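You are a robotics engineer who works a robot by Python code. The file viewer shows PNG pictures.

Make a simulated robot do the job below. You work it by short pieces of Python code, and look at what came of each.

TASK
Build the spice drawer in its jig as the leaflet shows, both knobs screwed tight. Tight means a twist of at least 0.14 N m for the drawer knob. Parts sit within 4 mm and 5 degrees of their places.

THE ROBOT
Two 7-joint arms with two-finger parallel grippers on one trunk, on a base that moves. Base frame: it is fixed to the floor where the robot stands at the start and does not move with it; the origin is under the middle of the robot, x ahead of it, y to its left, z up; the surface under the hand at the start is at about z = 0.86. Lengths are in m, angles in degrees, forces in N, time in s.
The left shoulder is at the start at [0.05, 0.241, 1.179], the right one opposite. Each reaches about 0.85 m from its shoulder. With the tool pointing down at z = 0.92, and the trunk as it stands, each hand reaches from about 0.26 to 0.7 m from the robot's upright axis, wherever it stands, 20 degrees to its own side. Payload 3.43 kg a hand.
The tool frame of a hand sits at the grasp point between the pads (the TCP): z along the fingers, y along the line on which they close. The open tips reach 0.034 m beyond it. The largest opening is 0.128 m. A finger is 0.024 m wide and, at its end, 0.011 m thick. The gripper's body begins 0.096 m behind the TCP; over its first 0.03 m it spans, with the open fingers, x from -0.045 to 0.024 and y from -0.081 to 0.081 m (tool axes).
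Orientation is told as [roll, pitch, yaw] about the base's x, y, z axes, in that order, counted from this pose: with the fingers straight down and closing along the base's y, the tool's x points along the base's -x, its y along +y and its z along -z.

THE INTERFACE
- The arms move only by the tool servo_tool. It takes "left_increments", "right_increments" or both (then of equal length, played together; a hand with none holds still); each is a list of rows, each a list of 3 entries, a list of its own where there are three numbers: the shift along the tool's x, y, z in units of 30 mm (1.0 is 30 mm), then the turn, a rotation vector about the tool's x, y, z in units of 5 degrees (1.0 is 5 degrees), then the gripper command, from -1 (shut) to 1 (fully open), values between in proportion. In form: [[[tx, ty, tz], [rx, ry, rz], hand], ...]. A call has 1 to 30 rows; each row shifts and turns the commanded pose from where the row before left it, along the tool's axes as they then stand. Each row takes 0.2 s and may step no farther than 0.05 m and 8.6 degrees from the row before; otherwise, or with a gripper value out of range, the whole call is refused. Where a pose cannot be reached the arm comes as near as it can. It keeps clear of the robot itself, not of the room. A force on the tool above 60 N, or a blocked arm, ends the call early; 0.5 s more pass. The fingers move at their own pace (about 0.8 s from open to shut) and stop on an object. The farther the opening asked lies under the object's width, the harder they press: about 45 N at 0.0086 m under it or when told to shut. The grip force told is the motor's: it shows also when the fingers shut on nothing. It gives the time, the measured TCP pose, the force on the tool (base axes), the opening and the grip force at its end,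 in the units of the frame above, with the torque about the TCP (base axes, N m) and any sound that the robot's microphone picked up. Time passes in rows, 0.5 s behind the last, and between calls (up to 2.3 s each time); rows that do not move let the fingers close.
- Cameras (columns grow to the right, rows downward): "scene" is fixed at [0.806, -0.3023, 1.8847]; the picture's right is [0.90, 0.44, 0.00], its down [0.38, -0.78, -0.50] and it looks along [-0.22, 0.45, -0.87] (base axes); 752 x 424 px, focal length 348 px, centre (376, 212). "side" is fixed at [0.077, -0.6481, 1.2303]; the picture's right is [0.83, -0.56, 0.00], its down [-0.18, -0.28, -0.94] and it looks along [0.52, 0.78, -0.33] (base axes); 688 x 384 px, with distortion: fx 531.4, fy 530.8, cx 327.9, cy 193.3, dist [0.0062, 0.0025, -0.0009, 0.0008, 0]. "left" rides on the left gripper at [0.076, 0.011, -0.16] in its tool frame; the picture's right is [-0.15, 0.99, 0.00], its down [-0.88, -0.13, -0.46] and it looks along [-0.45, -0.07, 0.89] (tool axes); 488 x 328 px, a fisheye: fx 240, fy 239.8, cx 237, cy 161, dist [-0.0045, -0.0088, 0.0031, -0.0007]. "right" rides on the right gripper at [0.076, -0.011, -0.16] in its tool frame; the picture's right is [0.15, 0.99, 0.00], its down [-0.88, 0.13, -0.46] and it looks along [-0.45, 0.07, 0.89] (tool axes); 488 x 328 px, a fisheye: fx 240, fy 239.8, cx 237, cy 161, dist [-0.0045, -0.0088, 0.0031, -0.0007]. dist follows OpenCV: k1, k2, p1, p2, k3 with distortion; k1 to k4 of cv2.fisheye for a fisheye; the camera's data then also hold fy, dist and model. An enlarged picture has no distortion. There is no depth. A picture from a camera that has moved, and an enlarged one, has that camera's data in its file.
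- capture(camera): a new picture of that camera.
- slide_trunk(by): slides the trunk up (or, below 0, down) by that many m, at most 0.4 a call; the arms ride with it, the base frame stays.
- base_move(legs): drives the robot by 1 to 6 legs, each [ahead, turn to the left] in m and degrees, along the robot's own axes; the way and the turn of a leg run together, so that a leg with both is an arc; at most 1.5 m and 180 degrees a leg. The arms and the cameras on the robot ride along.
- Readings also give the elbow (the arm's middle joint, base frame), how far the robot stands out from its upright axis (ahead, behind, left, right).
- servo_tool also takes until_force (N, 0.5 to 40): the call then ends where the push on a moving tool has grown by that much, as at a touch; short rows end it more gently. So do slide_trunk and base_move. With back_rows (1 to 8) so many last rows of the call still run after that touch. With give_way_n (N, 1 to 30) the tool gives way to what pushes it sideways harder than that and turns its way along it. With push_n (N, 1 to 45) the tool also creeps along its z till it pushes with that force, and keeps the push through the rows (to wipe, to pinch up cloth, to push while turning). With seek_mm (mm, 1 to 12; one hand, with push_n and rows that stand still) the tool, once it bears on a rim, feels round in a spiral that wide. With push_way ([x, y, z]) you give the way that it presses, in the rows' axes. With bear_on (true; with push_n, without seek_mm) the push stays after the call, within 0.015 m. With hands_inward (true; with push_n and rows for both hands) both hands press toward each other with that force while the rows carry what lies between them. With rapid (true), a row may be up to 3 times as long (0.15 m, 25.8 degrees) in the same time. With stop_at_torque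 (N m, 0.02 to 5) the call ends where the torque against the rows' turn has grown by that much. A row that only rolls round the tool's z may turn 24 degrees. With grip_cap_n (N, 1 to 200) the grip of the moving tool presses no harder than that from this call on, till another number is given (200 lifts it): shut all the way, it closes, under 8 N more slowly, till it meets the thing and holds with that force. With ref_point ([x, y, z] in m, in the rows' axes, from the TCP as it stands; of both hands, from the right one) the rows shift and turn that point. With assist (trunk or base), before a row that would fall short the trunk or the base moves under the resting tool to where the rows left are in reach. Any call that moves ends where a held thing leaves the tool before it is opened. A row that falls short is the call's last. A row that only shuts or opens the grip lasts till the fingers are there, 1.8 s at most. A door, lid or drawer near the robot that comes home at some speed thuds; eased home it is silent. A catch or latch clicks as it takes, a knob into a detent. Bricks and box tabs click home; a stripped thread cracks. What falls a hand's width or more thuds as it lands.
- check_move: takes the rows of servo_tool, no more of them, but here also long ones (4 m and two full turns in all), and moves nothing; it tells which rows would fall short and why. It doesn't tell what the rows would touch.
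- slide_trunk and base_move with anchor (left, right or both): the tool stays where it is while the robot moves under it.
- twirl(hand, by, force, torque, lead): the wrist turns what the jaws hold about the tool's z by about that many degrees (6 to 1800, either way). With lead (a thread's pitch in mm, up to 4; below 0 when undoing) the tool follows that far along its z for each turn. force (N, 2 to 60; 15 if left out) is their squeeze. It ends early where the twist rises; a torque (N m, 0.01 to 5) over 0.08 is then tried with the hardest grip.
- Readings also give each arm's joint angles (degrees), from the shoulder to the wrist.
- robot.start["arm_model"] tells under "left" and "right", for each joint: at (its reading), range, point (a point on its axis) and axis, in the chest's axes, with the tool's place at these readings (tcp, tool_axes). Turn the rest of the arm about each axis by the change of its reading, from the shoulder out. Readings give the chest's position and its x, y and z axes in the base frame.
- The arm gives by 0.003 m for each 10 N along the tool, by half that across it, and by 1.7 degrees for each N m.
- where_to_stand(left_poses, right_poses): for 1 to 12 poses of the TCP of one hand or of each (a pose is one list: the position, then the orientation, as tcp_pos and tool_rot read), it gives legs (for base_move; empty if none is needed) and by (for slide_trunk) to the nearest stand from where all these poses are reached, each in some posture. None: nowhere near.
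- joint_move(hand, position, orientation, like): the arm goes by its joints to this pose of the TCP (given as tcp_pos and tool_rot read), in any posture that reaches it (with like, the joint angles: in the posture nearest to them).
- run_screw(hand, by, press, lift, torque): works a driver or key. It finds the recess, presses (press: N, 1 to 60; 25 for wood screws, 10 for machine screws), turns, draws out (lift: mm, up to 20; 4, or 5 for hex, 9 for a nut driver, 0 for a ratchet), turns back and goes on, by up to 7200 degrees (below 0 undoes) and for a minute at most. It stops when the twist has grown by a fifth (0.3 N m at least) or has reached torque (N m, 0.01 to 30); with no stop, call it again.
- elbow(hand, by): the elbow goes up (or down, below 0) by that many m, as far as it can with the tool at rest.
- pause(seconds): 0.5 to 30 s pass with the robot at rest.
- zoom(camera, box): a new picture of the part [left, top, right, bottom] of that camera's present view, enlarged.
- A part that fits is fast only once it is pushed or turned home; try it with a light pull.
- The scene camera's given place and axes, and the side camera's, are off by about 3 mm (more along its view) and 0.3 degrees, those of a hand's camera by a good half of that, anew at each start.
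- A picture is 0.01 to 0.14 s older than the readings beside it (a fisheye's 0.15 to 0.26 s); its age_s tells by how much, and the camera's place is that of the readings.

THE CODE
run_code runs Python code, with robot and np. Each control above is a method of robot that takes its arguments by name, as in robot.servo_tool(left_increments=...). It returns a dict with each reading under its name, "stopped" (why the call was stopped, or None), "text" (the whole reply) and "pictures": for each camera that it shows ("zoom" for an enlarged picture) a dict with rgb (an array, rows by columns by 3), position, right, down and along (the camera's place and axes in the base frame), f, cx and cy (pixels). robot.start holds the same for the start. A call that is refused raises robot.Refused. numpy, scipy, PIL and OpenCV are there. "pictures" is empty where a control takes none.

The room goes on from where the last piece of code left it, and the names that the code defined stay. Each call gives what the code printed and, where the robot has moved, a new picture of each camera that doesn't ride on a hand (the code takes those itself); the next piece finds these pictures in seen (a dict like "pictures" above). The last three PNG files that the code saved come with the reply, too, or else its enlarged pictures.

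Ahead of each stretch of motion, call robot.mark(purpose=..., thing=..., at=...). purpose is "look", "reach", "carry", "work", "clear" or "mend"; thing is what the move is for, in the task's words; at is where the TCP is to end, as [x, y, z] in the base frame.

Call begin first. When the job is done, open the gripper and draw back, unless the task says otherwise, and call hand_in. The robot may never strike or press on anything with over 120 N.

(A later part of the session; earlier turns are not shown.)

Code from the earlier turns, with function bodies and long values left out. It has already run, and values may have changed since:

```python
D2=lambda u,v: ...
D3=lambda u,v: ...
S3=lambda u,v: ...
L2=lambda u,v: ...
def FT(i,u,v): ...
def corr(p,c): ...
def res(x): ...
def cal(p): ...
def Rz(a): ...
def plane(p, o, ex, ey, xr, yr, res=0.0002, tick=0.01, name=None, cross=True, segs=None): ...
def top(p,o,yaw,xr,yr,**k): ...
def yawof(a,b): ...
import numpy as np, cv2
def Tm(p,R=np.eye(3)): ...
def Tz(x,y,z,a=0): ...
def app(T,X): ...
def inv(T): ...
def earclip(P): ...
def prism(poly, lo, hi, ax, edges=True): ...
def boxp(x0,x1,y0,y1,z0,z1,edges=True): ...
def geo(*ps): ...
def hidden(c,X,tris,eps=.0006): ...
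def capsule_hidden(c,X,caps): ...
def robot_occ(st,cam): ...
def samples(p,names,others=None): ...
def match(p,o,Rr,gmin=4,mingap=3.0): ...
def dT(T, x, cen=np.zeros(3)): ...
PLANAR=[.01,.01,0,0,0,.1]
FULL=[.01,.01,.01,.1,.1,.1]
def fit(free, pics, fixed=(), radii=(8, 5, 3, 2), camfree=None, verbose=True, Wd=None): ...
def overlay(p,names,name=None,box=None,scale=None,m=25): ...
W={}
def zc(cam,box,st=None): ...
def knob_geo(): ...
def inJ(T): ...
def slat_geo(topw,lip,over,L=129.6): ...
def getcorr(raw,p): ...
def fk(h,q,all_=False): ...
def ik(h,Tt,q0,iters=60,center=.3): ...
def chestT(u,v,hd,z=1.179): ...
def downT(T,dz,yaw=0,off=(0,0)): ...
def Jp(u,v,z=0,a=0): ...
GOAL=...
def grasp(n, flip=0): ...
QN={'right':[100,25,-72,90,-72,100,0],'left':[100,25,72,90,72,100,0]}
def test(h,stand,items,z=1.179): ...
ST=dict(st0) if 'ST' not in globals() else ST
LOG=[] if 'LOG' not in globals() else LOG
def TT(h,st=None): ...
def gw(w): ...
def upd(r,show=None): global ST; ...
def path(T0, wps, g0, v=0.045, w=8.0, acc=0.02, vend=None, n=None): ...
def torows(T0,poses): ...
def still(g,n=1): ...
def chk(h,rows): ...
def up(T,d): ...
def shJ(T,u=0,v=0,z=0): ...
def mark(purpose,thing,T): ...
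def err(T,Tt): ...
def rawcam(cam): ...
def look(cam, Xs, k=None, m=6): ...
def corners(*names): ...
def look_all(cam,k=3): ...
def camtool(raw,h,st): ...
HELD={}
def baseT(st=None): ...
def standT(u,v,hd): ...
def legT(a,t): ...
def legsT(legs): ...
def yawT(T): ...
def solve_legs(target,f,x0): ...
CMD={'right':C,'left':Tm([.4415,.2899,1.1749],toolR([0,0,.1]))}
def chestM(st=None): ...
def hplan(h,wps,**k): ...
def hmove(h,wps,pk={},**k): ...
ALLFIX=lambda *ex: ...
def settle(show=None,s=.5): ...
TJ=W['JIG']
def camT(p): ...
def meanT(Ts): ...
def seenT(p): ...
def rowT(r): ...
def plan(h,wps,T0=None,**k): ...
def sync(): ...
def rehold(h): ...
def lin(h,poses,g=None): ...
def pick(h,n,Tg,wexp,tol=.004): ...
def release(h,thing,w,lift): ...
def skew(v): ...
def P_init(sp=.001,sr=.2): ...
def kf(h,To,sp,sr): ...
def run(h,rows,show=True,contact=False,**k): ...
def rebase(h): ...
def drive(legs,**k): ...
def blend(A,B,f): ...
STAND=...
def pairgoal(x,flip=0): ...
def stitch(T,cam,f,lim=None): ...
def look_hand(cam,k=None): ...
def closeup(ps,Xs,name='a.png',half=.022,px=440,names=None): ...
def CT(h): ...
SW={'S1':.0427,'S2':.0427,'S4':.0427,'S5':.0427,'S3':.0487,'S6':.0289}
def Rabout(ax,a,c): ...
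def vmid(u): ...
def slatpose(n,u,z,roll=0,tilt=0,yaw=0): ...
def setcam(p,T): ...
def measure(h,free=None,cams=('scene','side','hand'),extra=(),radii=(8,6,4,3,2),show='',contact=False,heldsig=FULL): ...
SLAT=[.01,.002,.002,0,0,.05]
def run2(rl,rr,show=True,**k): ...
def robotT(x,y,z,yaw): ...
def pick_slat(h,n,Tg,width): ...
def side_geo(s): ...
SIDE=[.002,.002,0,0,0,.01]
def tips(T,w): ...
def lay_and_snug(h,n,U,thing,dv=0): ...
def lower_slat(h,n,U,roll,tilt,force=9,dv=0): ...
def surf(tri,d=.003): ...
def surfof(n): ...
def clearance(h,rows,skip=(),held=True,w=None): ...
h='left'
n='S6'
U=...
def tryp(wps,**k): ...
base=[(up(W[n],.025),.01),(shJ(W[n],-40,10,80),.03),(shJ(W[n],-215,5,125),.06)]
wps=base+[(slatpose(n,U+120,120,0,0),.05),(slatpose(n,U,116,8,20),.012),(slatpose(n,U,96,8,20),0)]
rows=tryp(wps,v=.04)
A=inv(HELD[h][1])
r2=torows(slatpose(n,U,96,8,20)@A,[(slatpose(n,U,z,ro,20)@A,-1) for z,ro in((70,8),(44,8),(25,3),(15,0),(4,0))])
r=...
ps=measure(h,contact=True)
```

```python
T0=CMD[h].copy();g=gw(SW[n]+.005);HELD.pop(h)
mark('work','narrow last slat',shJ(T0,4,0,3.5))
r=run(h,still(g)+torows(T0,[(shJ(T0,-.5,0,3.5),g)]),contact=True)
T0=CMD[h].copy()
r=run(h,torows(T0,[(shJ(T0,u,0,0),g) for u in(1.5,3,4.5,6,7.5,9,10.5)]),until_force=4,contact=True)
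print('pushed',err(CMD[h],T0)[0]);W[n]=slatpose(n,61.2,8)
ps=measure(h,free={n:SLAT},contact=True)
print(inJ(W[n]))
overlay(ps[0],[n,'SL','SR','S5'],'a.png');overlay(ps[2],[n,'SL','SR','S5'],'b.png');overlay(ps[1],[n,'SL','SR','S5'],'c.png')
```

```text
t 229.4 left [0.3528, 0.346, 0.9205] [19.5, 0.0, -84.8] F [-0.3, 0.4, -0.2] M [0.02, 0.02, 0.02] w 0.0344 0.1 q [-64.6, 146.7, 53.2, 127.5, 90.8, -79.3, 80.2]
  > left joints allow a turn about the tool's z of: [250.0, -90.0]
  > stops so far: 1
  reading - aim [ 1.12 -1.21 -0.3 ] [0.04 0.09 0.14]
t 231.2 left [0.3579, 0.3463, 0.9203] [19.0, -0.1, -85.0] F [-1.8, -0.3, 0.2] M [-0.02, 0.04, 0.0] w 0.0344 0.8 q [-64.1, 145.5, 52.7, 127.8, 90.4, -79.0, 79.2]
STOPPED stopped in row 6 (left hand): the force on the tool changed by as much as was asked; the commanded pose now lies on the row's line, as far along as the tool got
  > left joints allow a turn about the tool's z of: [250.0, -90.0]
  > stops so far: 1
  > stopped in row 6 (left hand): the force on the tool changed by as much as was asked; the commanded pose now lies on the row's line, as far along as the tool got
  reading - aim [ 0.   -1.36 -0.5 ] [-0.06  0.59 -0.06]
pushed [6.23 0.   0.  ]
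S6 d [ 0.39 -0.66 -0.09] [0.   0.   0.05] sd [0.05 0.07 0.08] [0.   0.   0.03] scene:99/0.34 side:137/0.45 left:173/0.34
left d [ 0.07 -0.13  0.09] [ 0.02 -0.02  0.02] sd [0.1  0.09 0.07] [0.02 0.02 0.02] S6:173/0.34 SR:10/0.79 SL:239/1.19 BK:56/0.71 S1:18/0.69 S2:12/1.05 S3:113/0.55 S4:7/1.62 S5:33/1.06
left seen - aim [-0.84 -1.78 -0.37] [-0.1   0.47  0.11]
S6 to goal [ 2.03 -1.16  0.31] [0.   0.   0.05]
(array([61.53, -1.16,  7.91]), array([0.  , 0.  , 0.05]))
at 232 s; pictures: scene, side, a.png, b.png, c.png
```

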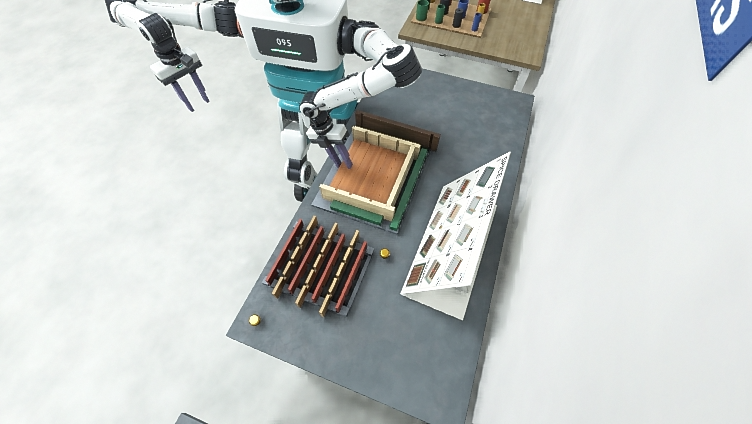

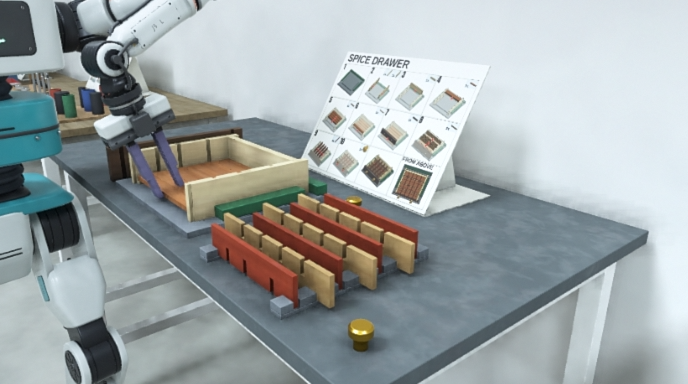

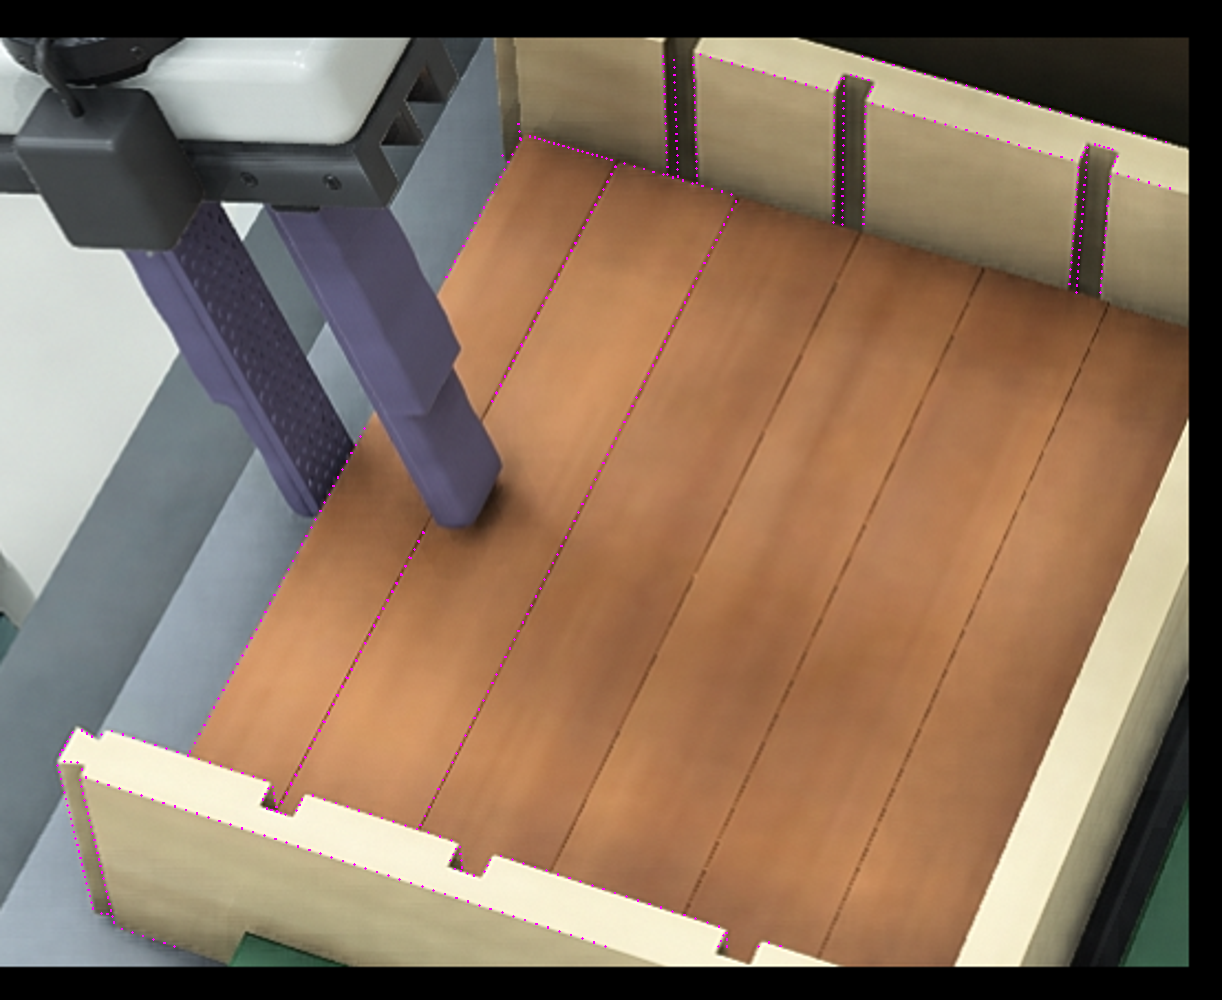

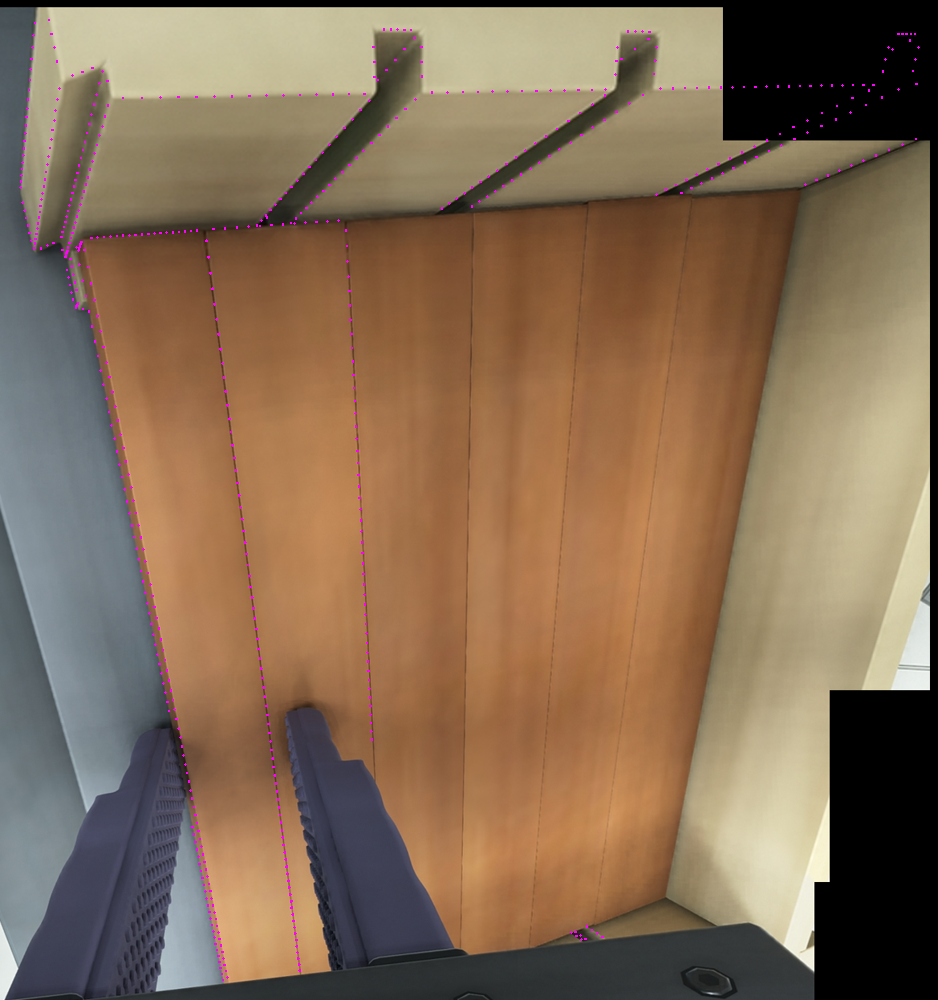

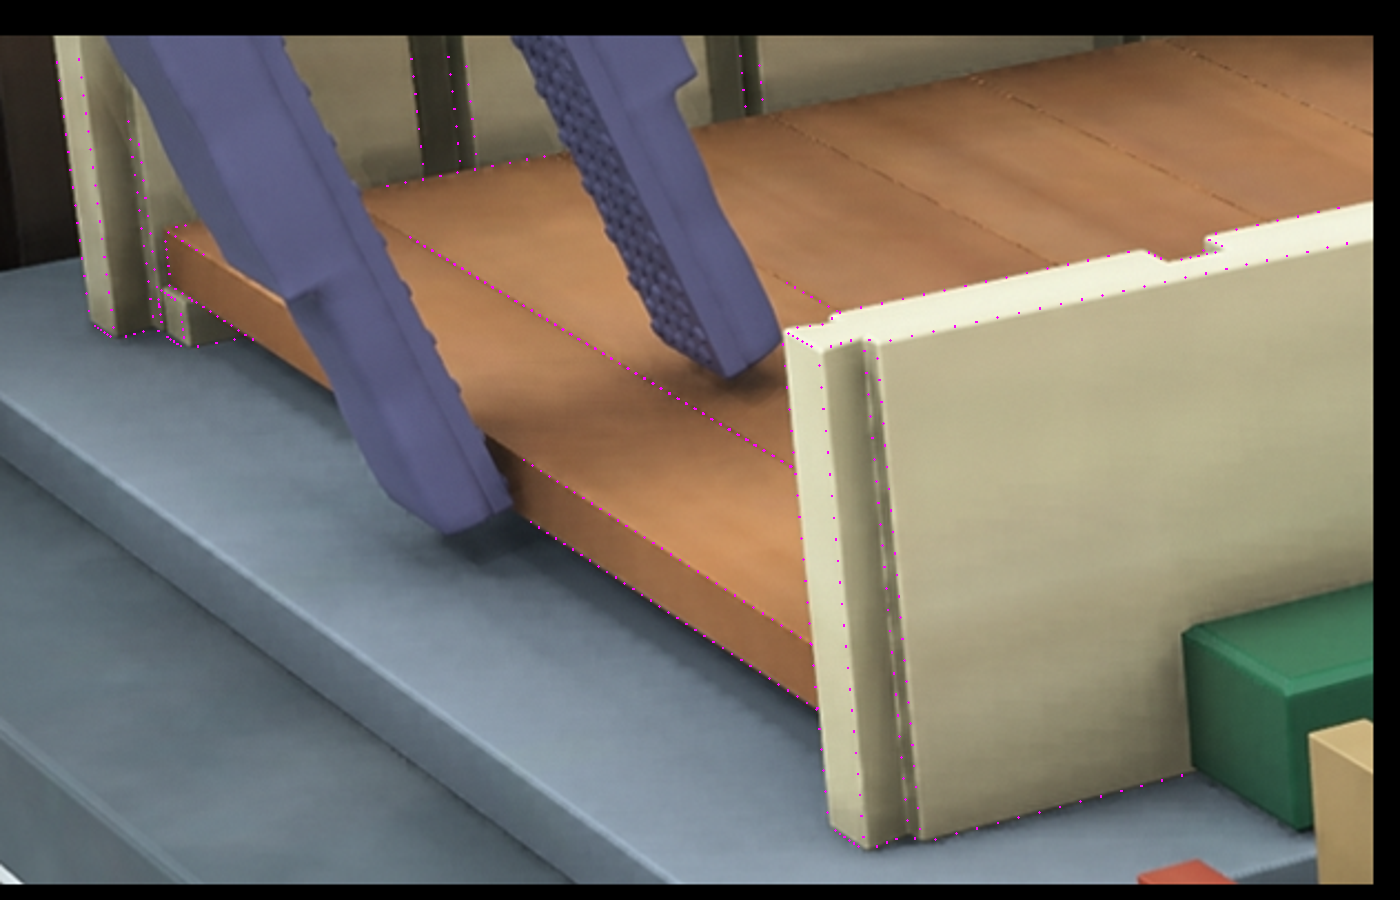

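```python
W['S6']=Jp(61.45,-1.1,8)
print(ST['text'])
print(QN, inJ(baseT()), inJ(np.eye(4)))
print({k:inJ(GOAL[k]) for k in GOAL if k[0] in 'FCLK'})
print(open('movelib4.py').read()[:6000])
```

```text
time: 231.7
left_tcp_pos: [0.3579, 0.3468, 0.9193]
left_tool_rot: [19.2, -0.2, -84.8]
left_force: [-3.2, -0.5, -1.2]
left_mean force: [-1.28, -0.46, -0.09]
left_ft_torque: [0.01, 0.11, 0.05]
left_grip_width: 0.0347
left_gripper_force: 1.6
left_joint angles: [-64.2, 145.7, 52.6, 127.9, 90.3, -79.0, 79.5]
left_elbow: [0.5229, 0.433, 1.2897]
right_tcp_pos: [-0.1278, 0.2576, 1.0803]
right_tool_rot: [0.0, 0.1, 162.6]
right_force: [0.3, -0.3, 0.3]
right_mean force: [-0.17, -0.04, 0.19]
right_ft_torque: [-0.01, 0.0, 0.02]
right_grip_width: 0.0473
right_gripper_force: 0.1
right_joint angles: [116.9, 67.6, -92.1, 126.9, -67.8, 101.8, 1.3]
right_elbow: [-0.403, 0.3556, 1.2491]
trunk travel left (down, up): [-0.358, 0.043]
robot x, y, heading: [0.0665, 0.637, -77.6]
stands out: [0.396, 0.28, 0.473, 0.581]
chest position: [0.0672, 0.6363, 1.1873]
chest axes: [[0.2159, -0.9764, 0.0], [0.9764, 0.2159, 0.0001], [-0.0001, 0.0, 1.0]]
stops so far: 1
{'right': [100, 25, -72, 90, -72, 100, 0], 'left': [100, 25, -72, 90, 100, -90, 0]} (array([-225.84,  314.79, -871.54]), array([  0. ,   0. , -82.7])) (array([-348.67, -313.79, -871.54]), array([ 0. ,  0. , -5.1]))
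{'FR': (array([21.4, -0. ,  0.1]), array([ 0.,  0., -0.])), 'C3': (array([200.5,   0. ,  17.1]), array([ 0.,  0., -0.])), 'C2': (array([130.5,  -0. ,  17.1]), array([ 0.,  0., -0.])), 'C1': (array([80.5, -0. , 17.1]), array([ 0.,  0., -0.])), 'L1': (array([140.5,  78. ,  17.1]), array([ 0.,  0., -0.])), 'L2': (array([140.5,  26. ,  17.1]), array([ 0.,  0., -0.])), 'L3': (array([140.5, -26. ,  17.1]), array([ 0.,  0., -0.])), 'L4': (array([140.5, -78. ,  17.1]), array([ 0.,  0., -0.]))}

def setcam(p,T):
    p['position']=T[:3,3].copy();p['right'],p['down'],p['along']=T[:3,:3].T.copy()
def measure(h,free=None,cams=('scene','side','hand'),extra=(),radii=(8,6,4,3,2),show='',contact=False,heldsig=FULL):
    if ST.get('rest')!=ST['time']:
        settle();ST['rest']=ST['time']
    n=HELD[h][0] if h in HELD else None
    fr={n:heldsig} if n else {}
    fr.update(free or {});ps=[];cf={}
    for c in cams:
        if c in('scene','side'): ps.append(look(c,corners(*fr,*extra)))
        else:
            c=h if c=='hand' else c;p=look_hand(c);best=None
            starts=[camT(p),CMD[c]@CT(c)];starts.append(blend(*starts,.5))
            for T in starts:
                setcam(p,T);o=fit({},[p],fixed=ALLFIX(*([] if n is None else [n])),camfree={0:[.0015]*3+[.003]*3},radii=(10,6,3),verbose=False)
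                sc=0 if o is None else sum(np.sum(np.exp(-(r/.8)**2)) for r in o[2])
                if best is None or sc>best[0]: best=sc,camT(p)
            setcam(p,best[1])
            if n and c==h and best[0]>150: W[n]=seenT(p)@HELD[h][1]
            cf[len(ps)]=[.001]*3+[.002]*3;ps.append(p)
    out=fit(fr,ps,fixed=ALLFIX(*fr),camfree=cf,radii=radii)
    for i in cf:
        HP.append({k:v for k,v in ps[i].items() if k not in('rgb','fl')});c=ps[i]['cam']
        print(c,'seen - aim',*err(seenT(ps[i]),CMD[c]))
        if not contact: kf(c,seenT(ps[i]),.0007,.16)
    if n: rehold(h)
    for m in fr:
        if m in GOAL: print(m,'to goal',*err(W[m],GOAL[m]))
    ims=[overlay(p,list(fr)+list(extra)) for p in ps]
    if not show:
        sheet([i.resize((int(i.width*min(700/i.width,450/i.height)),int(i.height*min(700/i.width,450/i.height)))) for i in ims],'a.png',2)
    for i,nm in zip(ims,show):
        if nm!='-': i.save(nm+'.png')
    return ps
at 232 s; pictures: none, as the robot has not moved
```

```python
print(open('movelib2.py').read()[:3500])
def dT_(u,v,z,yaw): return TJ@downT(np.eye(4),z/1000,yaw,(u/1000,v/1000))
def knobT(u,v,z,roll=0):
    # tool z along +u, tool x up at roll 0
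    R=np.array([[0,0,1],[0,-1,0],[1,0,0]],float)
    return TJ@Tm(np.array([u,v,z])/1000,R)@Tz(0,0,0,roll)
def vchk(h,stand,Ts,g=0,T0=None):
    M=baseT()@inv(standT(*stand));P=[M@T for T in Ts]
    rows=torows(CMD[h],[(T,g) for T in P])
    try: r=robot.check_move(**{h+'_increments':rows});return r['text']
    except robot.Refused as e: return 'REF '+str(e)
print(np.round(dT_(0,0,0,0)[:3,:3],2),np.linalg.det(knobT(0,0,0)[:3,:3]))
```

```text
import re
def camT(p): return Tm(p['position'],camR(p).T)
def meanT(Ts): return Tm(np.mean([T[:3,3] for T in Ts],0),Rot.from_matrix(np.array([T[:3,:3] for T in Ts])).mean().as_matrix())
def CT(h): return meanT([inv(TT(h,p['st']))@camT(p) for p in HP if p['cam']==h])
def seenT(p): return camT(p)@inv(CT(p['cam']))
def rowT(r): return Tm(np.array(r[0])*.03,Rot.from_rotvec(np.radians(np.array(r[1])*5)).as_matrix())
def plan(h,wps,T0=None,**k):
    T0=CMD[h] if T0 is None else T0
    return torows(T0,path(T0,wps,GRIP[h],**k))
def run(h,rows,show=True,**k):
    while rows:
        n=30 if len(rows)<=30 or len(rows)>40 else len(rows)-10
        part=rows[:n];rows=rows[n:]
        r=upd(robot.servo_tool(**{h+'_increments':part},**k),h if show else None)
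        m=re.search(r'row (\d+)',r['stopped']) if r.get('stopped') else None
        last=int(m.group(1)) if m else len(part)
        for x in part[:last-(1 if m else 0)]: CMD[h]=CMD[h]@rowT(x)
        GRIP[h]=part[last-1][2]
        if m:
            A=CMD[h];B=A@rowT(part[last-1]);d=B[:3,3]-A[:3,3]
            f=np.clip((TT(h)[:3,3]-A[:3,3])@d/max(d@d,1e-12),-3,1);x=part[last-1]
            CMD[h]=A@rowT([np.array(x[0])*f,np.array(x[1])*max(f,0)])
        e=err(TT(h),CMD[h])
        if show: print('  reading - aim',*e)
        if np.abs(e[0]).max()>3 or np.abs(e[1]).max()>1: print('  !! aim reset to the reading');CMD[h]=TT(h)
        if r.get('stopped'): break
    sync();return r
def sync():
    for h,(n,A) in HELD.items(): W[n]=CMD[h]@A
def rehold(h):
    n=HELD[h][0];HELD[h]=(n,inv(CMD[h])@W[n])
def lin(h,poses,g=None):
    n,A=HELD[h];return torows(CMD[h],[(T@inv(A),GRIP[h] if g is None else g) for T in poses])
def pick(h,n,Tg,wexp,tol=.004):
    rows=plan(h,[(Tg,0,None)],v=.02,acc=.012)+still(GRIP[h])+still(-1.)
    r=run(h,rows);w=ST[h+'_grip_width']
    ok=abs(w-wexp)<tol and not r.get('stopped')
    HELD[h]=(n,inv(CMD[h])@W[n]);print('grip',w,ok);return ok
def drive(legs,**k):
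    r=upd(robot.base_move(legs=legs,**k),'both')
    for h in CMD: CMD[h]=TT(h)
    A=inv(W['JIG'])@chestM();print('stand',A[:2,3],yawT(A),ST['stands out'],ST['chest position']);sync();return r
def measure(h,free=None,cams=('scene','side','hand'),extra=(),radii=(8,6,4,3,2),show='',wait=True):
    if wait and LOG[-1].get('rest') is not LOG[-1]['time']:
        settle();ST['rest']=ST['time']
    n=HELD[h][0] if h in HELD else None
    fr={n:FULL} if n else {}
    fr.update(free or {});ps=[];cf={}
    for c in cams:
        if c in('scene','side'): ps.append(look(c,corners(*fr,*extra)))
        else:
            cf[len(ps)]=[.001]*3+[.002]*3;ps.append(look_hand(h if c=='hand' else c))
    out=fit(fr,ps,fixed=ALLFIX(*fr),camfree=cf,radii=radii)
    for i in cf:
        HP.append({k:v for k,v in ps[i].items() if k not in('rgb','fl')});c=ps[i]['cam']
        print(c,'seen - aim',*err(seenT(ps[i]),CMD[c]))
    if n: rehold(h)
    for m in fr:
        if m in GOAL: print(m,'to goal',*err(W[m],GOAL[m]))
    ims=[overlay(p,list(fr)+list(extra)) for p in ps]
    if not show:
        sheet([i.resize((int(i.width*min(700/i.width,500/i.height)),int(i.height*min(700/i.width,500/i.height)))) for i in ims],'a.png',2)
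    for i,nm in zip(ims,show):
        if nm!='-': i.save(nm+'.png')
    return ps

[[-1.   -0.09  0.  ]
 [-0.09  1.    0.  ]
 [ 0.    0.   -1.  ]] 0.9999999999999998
at 232 s; pictures: none, as the robot has not moved
```

```python
park=robotT(.36,.33,1.05,-85)
def vchk(h,stand,Ts,g=0,pre=()):
    M=baseT()@inv(standT(*stand));P=list(pre)+[M@T for T in Ts]
    rows=torows(CMD[h],[(T,g) for T in P])
    try: r=robot.check_move(**{h+'_increments':rows});return r['text'][:330]
    except robot.Refused as e: return 'REF '+str(e)
pre=[shJ(CMD['left'],-4,0,100),park]
for st in [(-.35,-.33,-15),(-.38,-.34,-15),(-.36,-.36,-25)]:
    print(st)
    print(' FR',vchk('left',st,[dT_(168,217,170,179),dT_(168,217,69,179),dT_(168,217,180,179),dT_(21,0,180,-90),dT_(21,0,81,-90),dT_(21,0,150,-90)],pre=pre))
    print(' C',vchk('left',st,[dT_(21,0,150,-90),dT_(47,-370,150,-90),dT_(47,-370,54,-90),dT_(195,-370,54,-90),dT_(200,0,150,-90),dT_(200,0,77,-90),dT_(80,0,77,-90),dT_(10,-392,150,-90),dT_(10,-392,54,-90),dT_(162,78,150,0),dT_(162,78,77,0),dT_(232,-350,54,-90),dT_(162,-78,77,-179)],pre=pre))
    for vv in(70,-70):
      for yaw in(-179,-90):
        print(' K',vv,yaw,vchk('left',st,[dT_(297,-265,120,yaw),dT_(297,-265,40,yaw),dT_(297,-265,160,yaw),knobT(-40,vv,160,0),knobT(-45,vv,38,0),knobT(-30,vv,38,0),knobT(-30,vv,38,90),knobT(-30,vv,38,0),knobT(-30,vv,38,-90)],pre=pre))
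```

```text
(-0.35, -0.33, -15)
 FR left hand would fall short: row 3, 4, 5 (row 3: joint 7 at its end (1 is at the shoulder); short by 0.027 m and 7.0 degrees; another posture of the arm reaches the last pose; with assist the robot looks for a place from which the rows are in reach)
 C left hand would fall short: row 4, 5, 6, 7, 10, 11, 12, 14, 15 (row 4: joint 1, 2 at its end (1 is at the shoulder); short by 0.046 m and 0.0 degrees; another posture of the arm reaches the last pose; with assist the robot looks for a place from which the rows are in reach)
 K 70 -179 left hand would fall short: row 3, 4, 5, 6, 7, 8, 9, 10, 11 (row 3: joint 1, 2 at its end (1 is at the shoulder); short by 0.054 m and 15.0 degrees; another posture of the arm reaches the last pose; with assist the robot looks for a place from which the rows are in reach)
 K 70 -90 left hand would fall short: row 3, 4, 5, 6, 7, 8, 9, 10, 11 (row 3: joint 1, 2 at its end (1 is at the shoulder); short by 0.054 m and 2.0 degrees; another posture of the arm reaches the last pose; with assist the robot looks for a place from which the rows are in reach)
 K -70 -179 left hand would fall short: row 3, 4, 5, 6, 7, 8, 9, 10, 11 (row 3: joint 1, 2 at its end (1 is at the shoulder); short by 0.054 m and 15.0 degrees; another posture of the arm reaches the last pose; with assist the robot looks for a place from which the rows are in reach)
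 K -70 -90 left hand would fall short: row 3, 4, 5, 6, 7, 8, 9, 10, 11 (row 3: joint 1, 2 at its end (1 is at the shoulder); short by 0.054 m and 2.0 degrees; another posture of the arm reaches the last pose; with assist the robot looks for a place from which the rows are in reach)
(-0.38, -0.34, -15)
 FR left hand would fall short: row 3, 4, 5, 6 (row 3: joint 7 at its end (1 is at the shoulder); short by 0.038 m and 9.0 degrees; another posture of the arm reaches the last pose; with assist the robot looks for a place from which the rows are in reach)
 C left hand would fall short: row 4, 5, 6, 7, 10, 11, 12, 14, 15 (row 4: joint 1, 2 at its end (1 is at the shoulder); short by 0.037 m and 0.0 degrees; another posture of the arm reaches the last pose; with assist the robot looks for a place from which the rows are in reach)
 K 70 -179 left hand would fall short: row 3, 4, 5, 6, 7, 8, 9, 10, 11 (row 3: joint 1, 2 at its end (1 is at the shoulder); short by 0.07 m and 19.0 degrees; another posture of the arm reaches the last pose; with assist the robot looks for a place from which the rows are in reach)
 K 70 -90 left hand would fall short: row 3, 4, 5, 6, 7, 8, 9, 10, 11 (row 3: joint 1, 2 at its end (1 is at the shoulder); short by 0.07 m and 3.0 degrees; another posture of the arm reaches the last pose; with assist the robot looks for a place from which the rows are in reach)
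 K -70 -179 left hand would fall short: row 3, 4, 5, 6, 7, 8, 9, 10, 11 (row 3: joint 1, 2 at its end (1 is at the shoulder); short by 0.07 m and 19.0 degrees; another posture of the arm reaches the last pose; with assist the robot looks for a place from which the rows are in reach)
 K -70 -90 left hand would fall short: row 3, 4, 5, 6, 7, 8, 9, 10, 11 (row 3: joint 1, 2 at its end (1 is at the shoulder); short by 0.07 m and 3.0 degrees; another posture of the arm reaches the last pose; with assist the robot looks for a place from which the rows are in reach)
(-0.36, -0.36, -25)
 FR left hand would fall short: row 3, 4, 5, 6 (row 3: joint 1, 7 at its end (1 is at the shoulder); short by 0.06 m and 10.0 degrees; another posture of the arm reaches the last pose; with assist the robot looks for a place from which the rows are in reach)
 C every row is in reach
 K 70 -179 left hand would fall short: row 6, 7, 8, 9, 10, 11 (row 6: joint 4 at its end (1 is at the shoulder); short by 0.274 m and 52.0 degrees; another posture of the arm reaches the last pose; with assist the robot looks for a place from which the rows are in reach)
 K 70 -90 left hand would fall short: row 6, 7, 8, 9, 10, 11 (row 6: joint 4 at its end (1 is at the shoulder); short by 0.268 m and 67.0 degrees; another posture of the arm reaches the last pose; with assist the robot looks for a place from which the rows are in reach)
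 K -70 -179 left hand would fall short: row 6, 7, 8, 9, 10, 11 (row 6: joint 4 at its end (1 is at the shoulder); short by 0.226 m and 52.0 degrees; another posture of the arm reaches the last pose; with assist the robot looks for a place from which the rows are in reach)
 K -70 -90 left hand would fall short: row 6, 7, 8, 9, 10, 11 (row 6: joint 4 at its end (1 is at the shoulder); short by 0.21 m and 64.0 degrees; another posture of the arm reaches the last pose; with assist the robot looks for a place from which the rows are in reach)
at 232 s; pictures: scene, side
```

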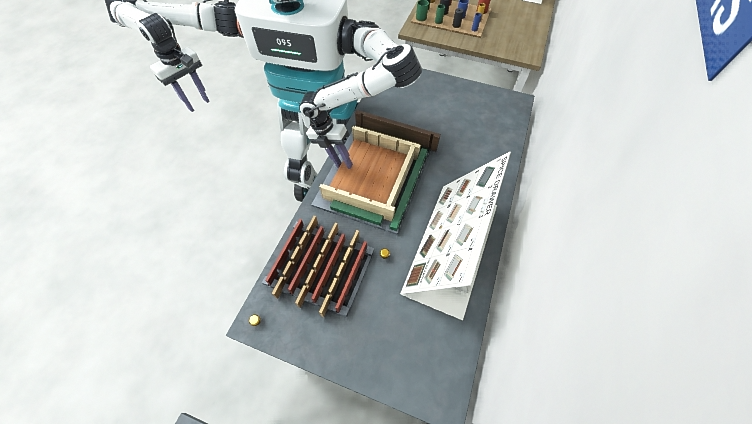

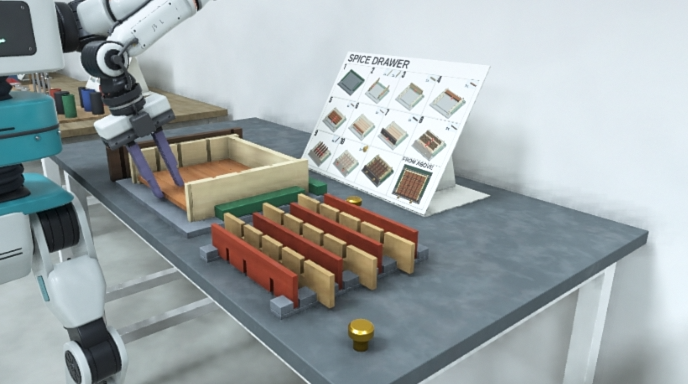

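```python
last=None
for s in LOG:
    k=s.get('robot x, y, heading')
    if k is not None and (last is None or np.abs(np.array(k)-last).max()>.3):
        A=inv(TJ)@Tz(k[0],k[1],0,k[2]);print(s['time'],np.round(A[:2,3],3),round(yawT(A),1),s.get('stopped'),s['stands out']);last=np.array(k)
for st in [(-.33,.05,20),(-.32,.03,20),(-.33,.02,15)]:
    print(st)
    print(' FR',vchk('right',st,[dT_(168,217,170,-179),dT_(168,217,69,-179),dT_(168,217,180,-179),dT_(21,0,180,-90),dT_(21,0,81,-90),dT_(21,0,150,-90)]))
    print(' C',vchk('right',st,[dT_(21,0,150,-90),dT_(47,-370,150,-90),dT_(47,-370,54,-90),dT_(195,-370,54,-90),dT_(200,0,150,-90),dT_(200,0,77,-90),dT_(80,0,77,-90),dT_(10,-392,150,-90),dT_(10,-392,54,-90),dT_(162,78,150,0),dT_(162,78,77,0),dT_(232,-350,54,-90),dT_(162,-78,77,-179),dT_(297,-265,40,-179)]))
```

```text
2.5 [-0.35  -0.313] -5.0 None [0.552, 0.28, 0.52, 0.471]
12.7 [-0.238 -0.176] 29.8 None [0.489, 0.28, 0.52, 0.511]
159.0 [-0.226  0.315] -82.7 stopped in leg 3: the robot was blocked (the scanner: something stands in the base's way); the commanded pose is now the measured one [0.396, 0.28, 0.61, 0.581]
(-0.33, 0.05, 20)
 FR every row is in reach
 C every row is in reach
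(-0.32, 0.03, 20)
 FR every row is in reach
 C every row is in reach
(-0.33, 0.02, 15)
 FR every row is in reach
 C every row is in reach
at 232 s; pictures: scene, side
```

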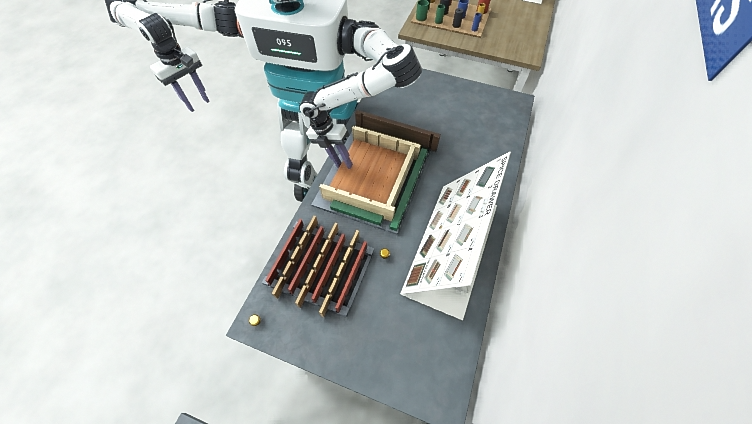

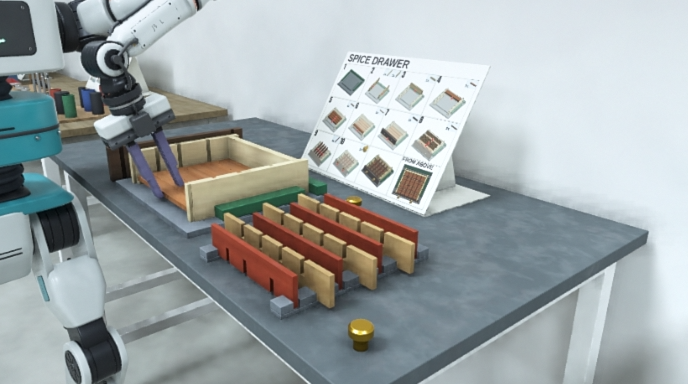

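```python
h='left';T0=CMD[h].copy();park=robotT(.33,.30,1.08,-5)
rows=plan(h,[(shJ(T0,-5,0,4),.003,None),(shJ(T0,-6,0,70),.04,None),(park,0,None)])
r=chk(h,rows);clearance(h,rows);print(inJ(park))
legs=solve_legs(standT(-.32,.03,20),lambda x:[[0,-9],[.15,-8],[x[0],-8],[x[1],x[2]]],[.2,-.08,127]);print(legs)
T=baseT()
for a,t in legs:
    for f in(.5,1): A=inv(TJ)@T@legT(a*f,t*f);print(np.round(A[:2,3],3),round(yawT(A)))
    T=T@legT(a,t)
if 'every row' in r['text']:
    mark('clear','narrow last slat',park);r=run(h,rows)
```

```text
7 rows: every row is in reach
  clear: finger-S6 0@1, finger-S5 8@1, finger-JIG 10@1, finger-TABLE 23@1, finger-S4 24@1
(array([114.65,  25.24, 208.46]), array([180.  ,   0.  ,  92.37]))
[[0.0, -9.0], [0.15, -8.0], [0.1768, -8.0], [-0.0645, 127.7]]
[-0.226  0.315] -87
[-0.226  0.315] -92
[-0.231  0.24 ] -96
[-0.241  0.166] -100
[-0.259  0.079] -104
[-0.283 -0.006] -108
[-0.29   0.024] -44
[-0.32  0.03] 20
t 233.5 left [0.433, 0.3782, 1.0787] [-0.2, 0.0, -82.6] F [-0.5, 0.3, 0.4] M [0.01, 0.01, -0.04] w 0.0344 0.1 q [-38.5, 110.5, 61.0, 124.6, 115.1, -96.9, 47.2]
  > left joints allow a turn about the tool's z of: [220.0, -150.0]
  > stops so far: 1
  reading - aim [ 1.56 -0.8  -1.3 ] [-0.01  0.2  -0.07]
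at 233 s; pictures: scene, side
```

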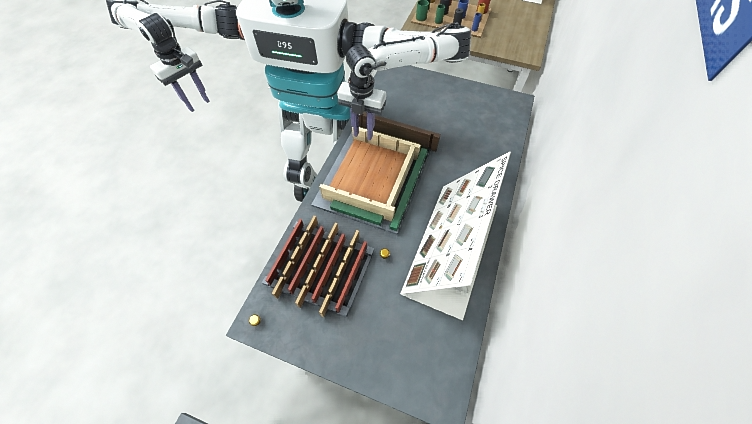

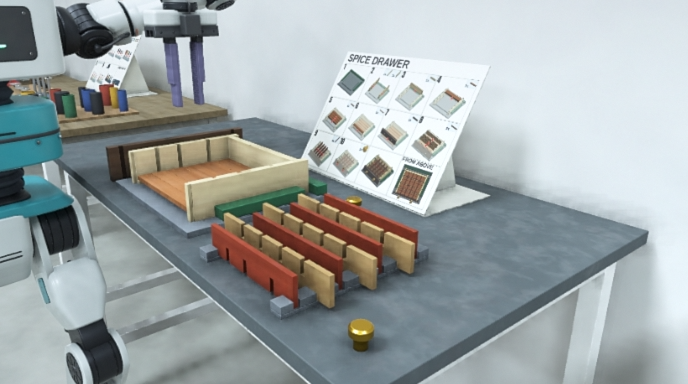

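```python
print(SIDE,STAND,PLANAR,FULL,SLAT)
old={k:W[k].copy() for k in('SL','SR','BK','FR')}
ps=measure('left',free={'SL':SIDE,'SR':SIDE,'FR':PLANAR},extra=['BK'],show='abc')
for k in old: print(k,inJ(W[k]))
print(ST['stands out'])
```

```text
[0.002, 0.002, 0, 0, 0, 0.01] [0.01, 0.01, 0.001, 0, 0, 0.1] [0.01, 0.01, 0, 0, 0, 0.1] [0.01, 0.01, 0.01, 0.1, 0.1, 0.1] [0.01, 0.002, 0.002, 0, 0, 0.05]
SL d [0.04 0.22 0.  ] [ 0.    0.   -0.11] sd [0.03 0.04 0.  ] [0.   0.   0.02] scene:298/0.50 side:482/0.59 left:244/0.61
SR d [-0.01 -0.    0.  ] [0.   0.   0.04] sd [0.03 0.04 0.  ] [0.   0.   0.03] scene:282/0.39 side:344/0.74 left:133/0.43
FR d [-0.02 -0.19  0.  ] [ 0.    0.   -0.03] sd [0.04 0.05 0.  ] [0.   0.   0.02] scene:253/0.36 side:349/0.50 left:340/0.63
left d [-0.08 -0.73 -0.14] [ 0.11 -0.   -0.03] sd [0.2  0.15 0.07] [0.02 0.03 0.02] SL:244/0.61 SR:133/0.43 FR:340/0.63 BK:194/0.35 S1:6/1.58 S2:13/1.37 S3:102/0.80 S4:8/0.19 S5:56/0.24 S6:102/0
left seen - aim [-0.16 -0.85 -0.85] [-0.01  0.07 -0.05]
SL to goal [ 0.03 -0.48 -0.22] [ 0.    0.   -0.09]
SR to goal [-0.04 -0.3   0.02] [ 0.    0.   -0.01]
FR to goal [146.76 216.43 -12.15] [  0.     0.   -91.16]
SL (array([155.53, 137.42,  -0.12]), array([ 0.  ,  0.  , -0.09]))
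SR (array([ 155.46, -138.2 ,    0.12]), array([ 0.  ,  0.  , -0.01]))
BK (array([258.43,  -0.67,   0.1 ]), array([   0.  ,    0.  , -179.96]))
FR (array([168.16, 216.43, -12.05]), array([  0.  ,   0.  , -91.16]))
[0.396, 0.28, 0.593, 0.58]
at 234 s; pictures: scene, side, a.png, b.png, c.png
```

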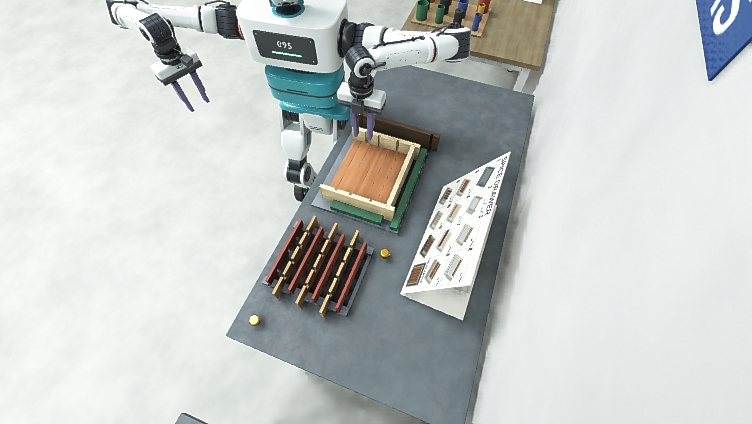

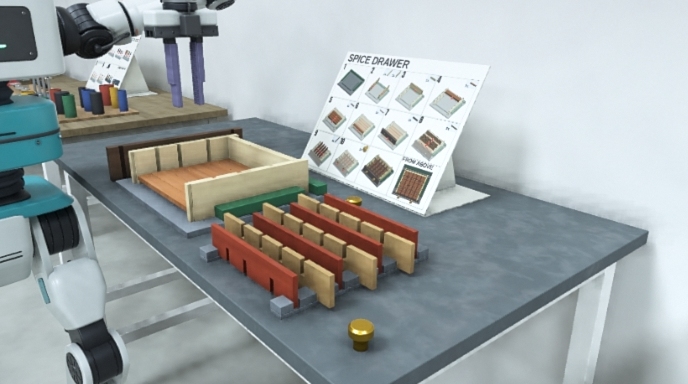

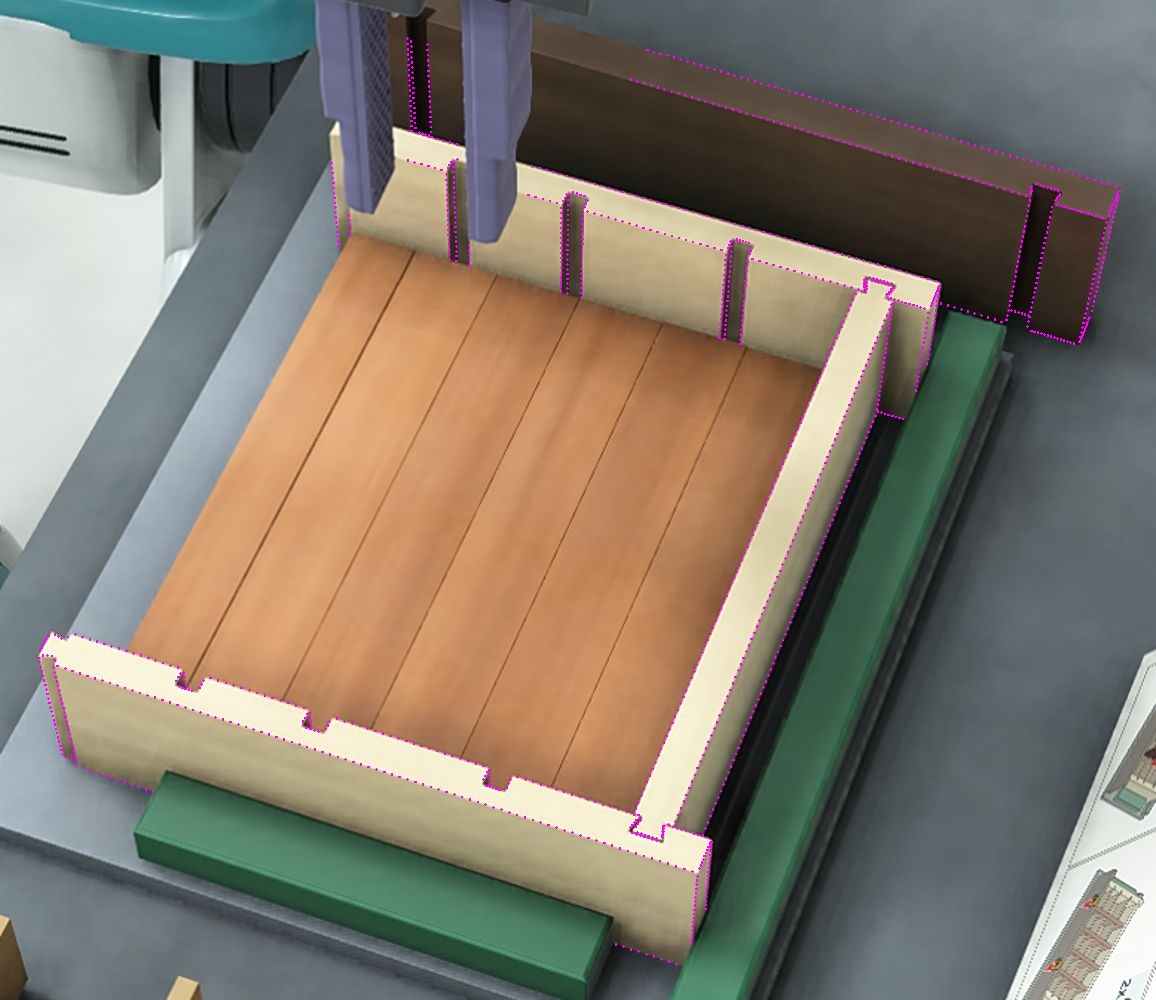

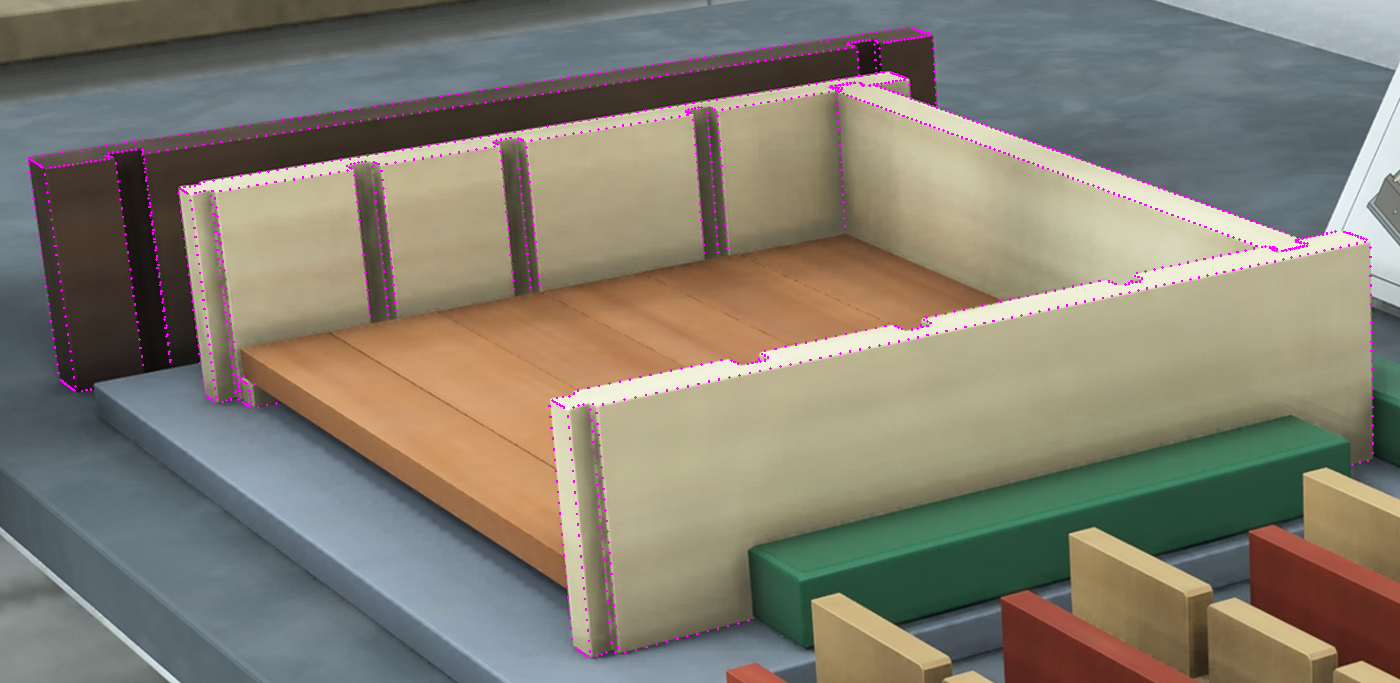

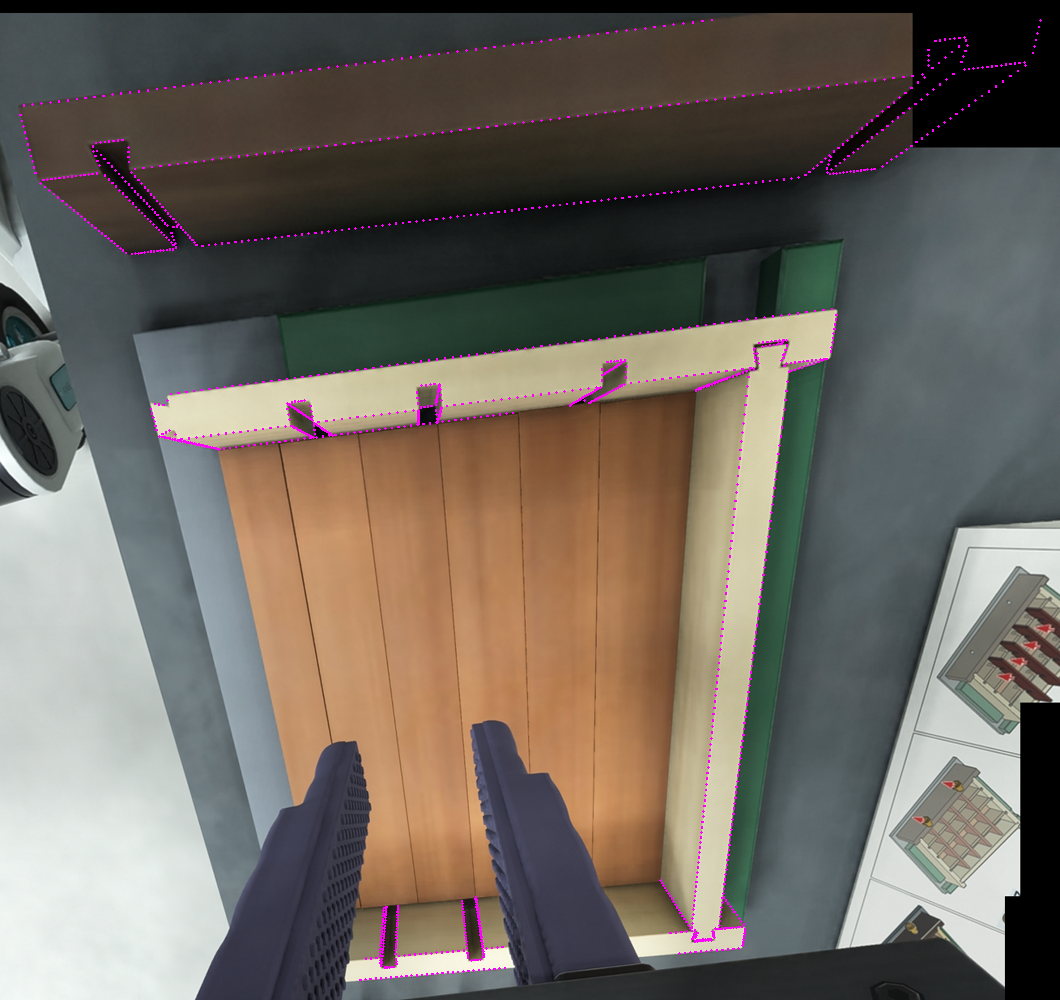

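```python
h='right';n='FR'
mark('reach','drawer front',W[n]@grasp(n,0))
r=drive(legs)
print(inJ(CMD['right']),inJ(CMD['left']))
```

```text
t 242.3 left [0.1842, 0.7533, 1.0775] [-0.2, -0.1, 18.4] F [-0.2, -0.6, -0.7] M [0.0, 0.04, 0.02] w 0.0344 0.1 q [-38.3, 110.4, 60.7, 124.9, 115.0, -96.7, 47.3]
t 242.3 right [0.4079, 0.2254, 1.0806] [-0.1, 0.0, -96.5] F [-0.8, 0.1, 0.5] M [0.01, 0.02, 0.0] w 0.0473 0.1 q [117.7, 67.1, -91.2, 126.1, -66.6, 102.9, 1.4]
  > stops so far: 1
stand [-0.3196  0.0312] 18.20664777375638 [0.397, 0.28, 0.594, 0.58] [-0.0017, 0.3462, 1.1783]
(array([  77.58, -125.45,  209.36]), array([-179.97,   -0.  ,   78.35])) (array([-98.41, 420.19, 207.25]), array([-179.94,    0.02, -166.74]))
at 242 s; pictures: scene, side
```

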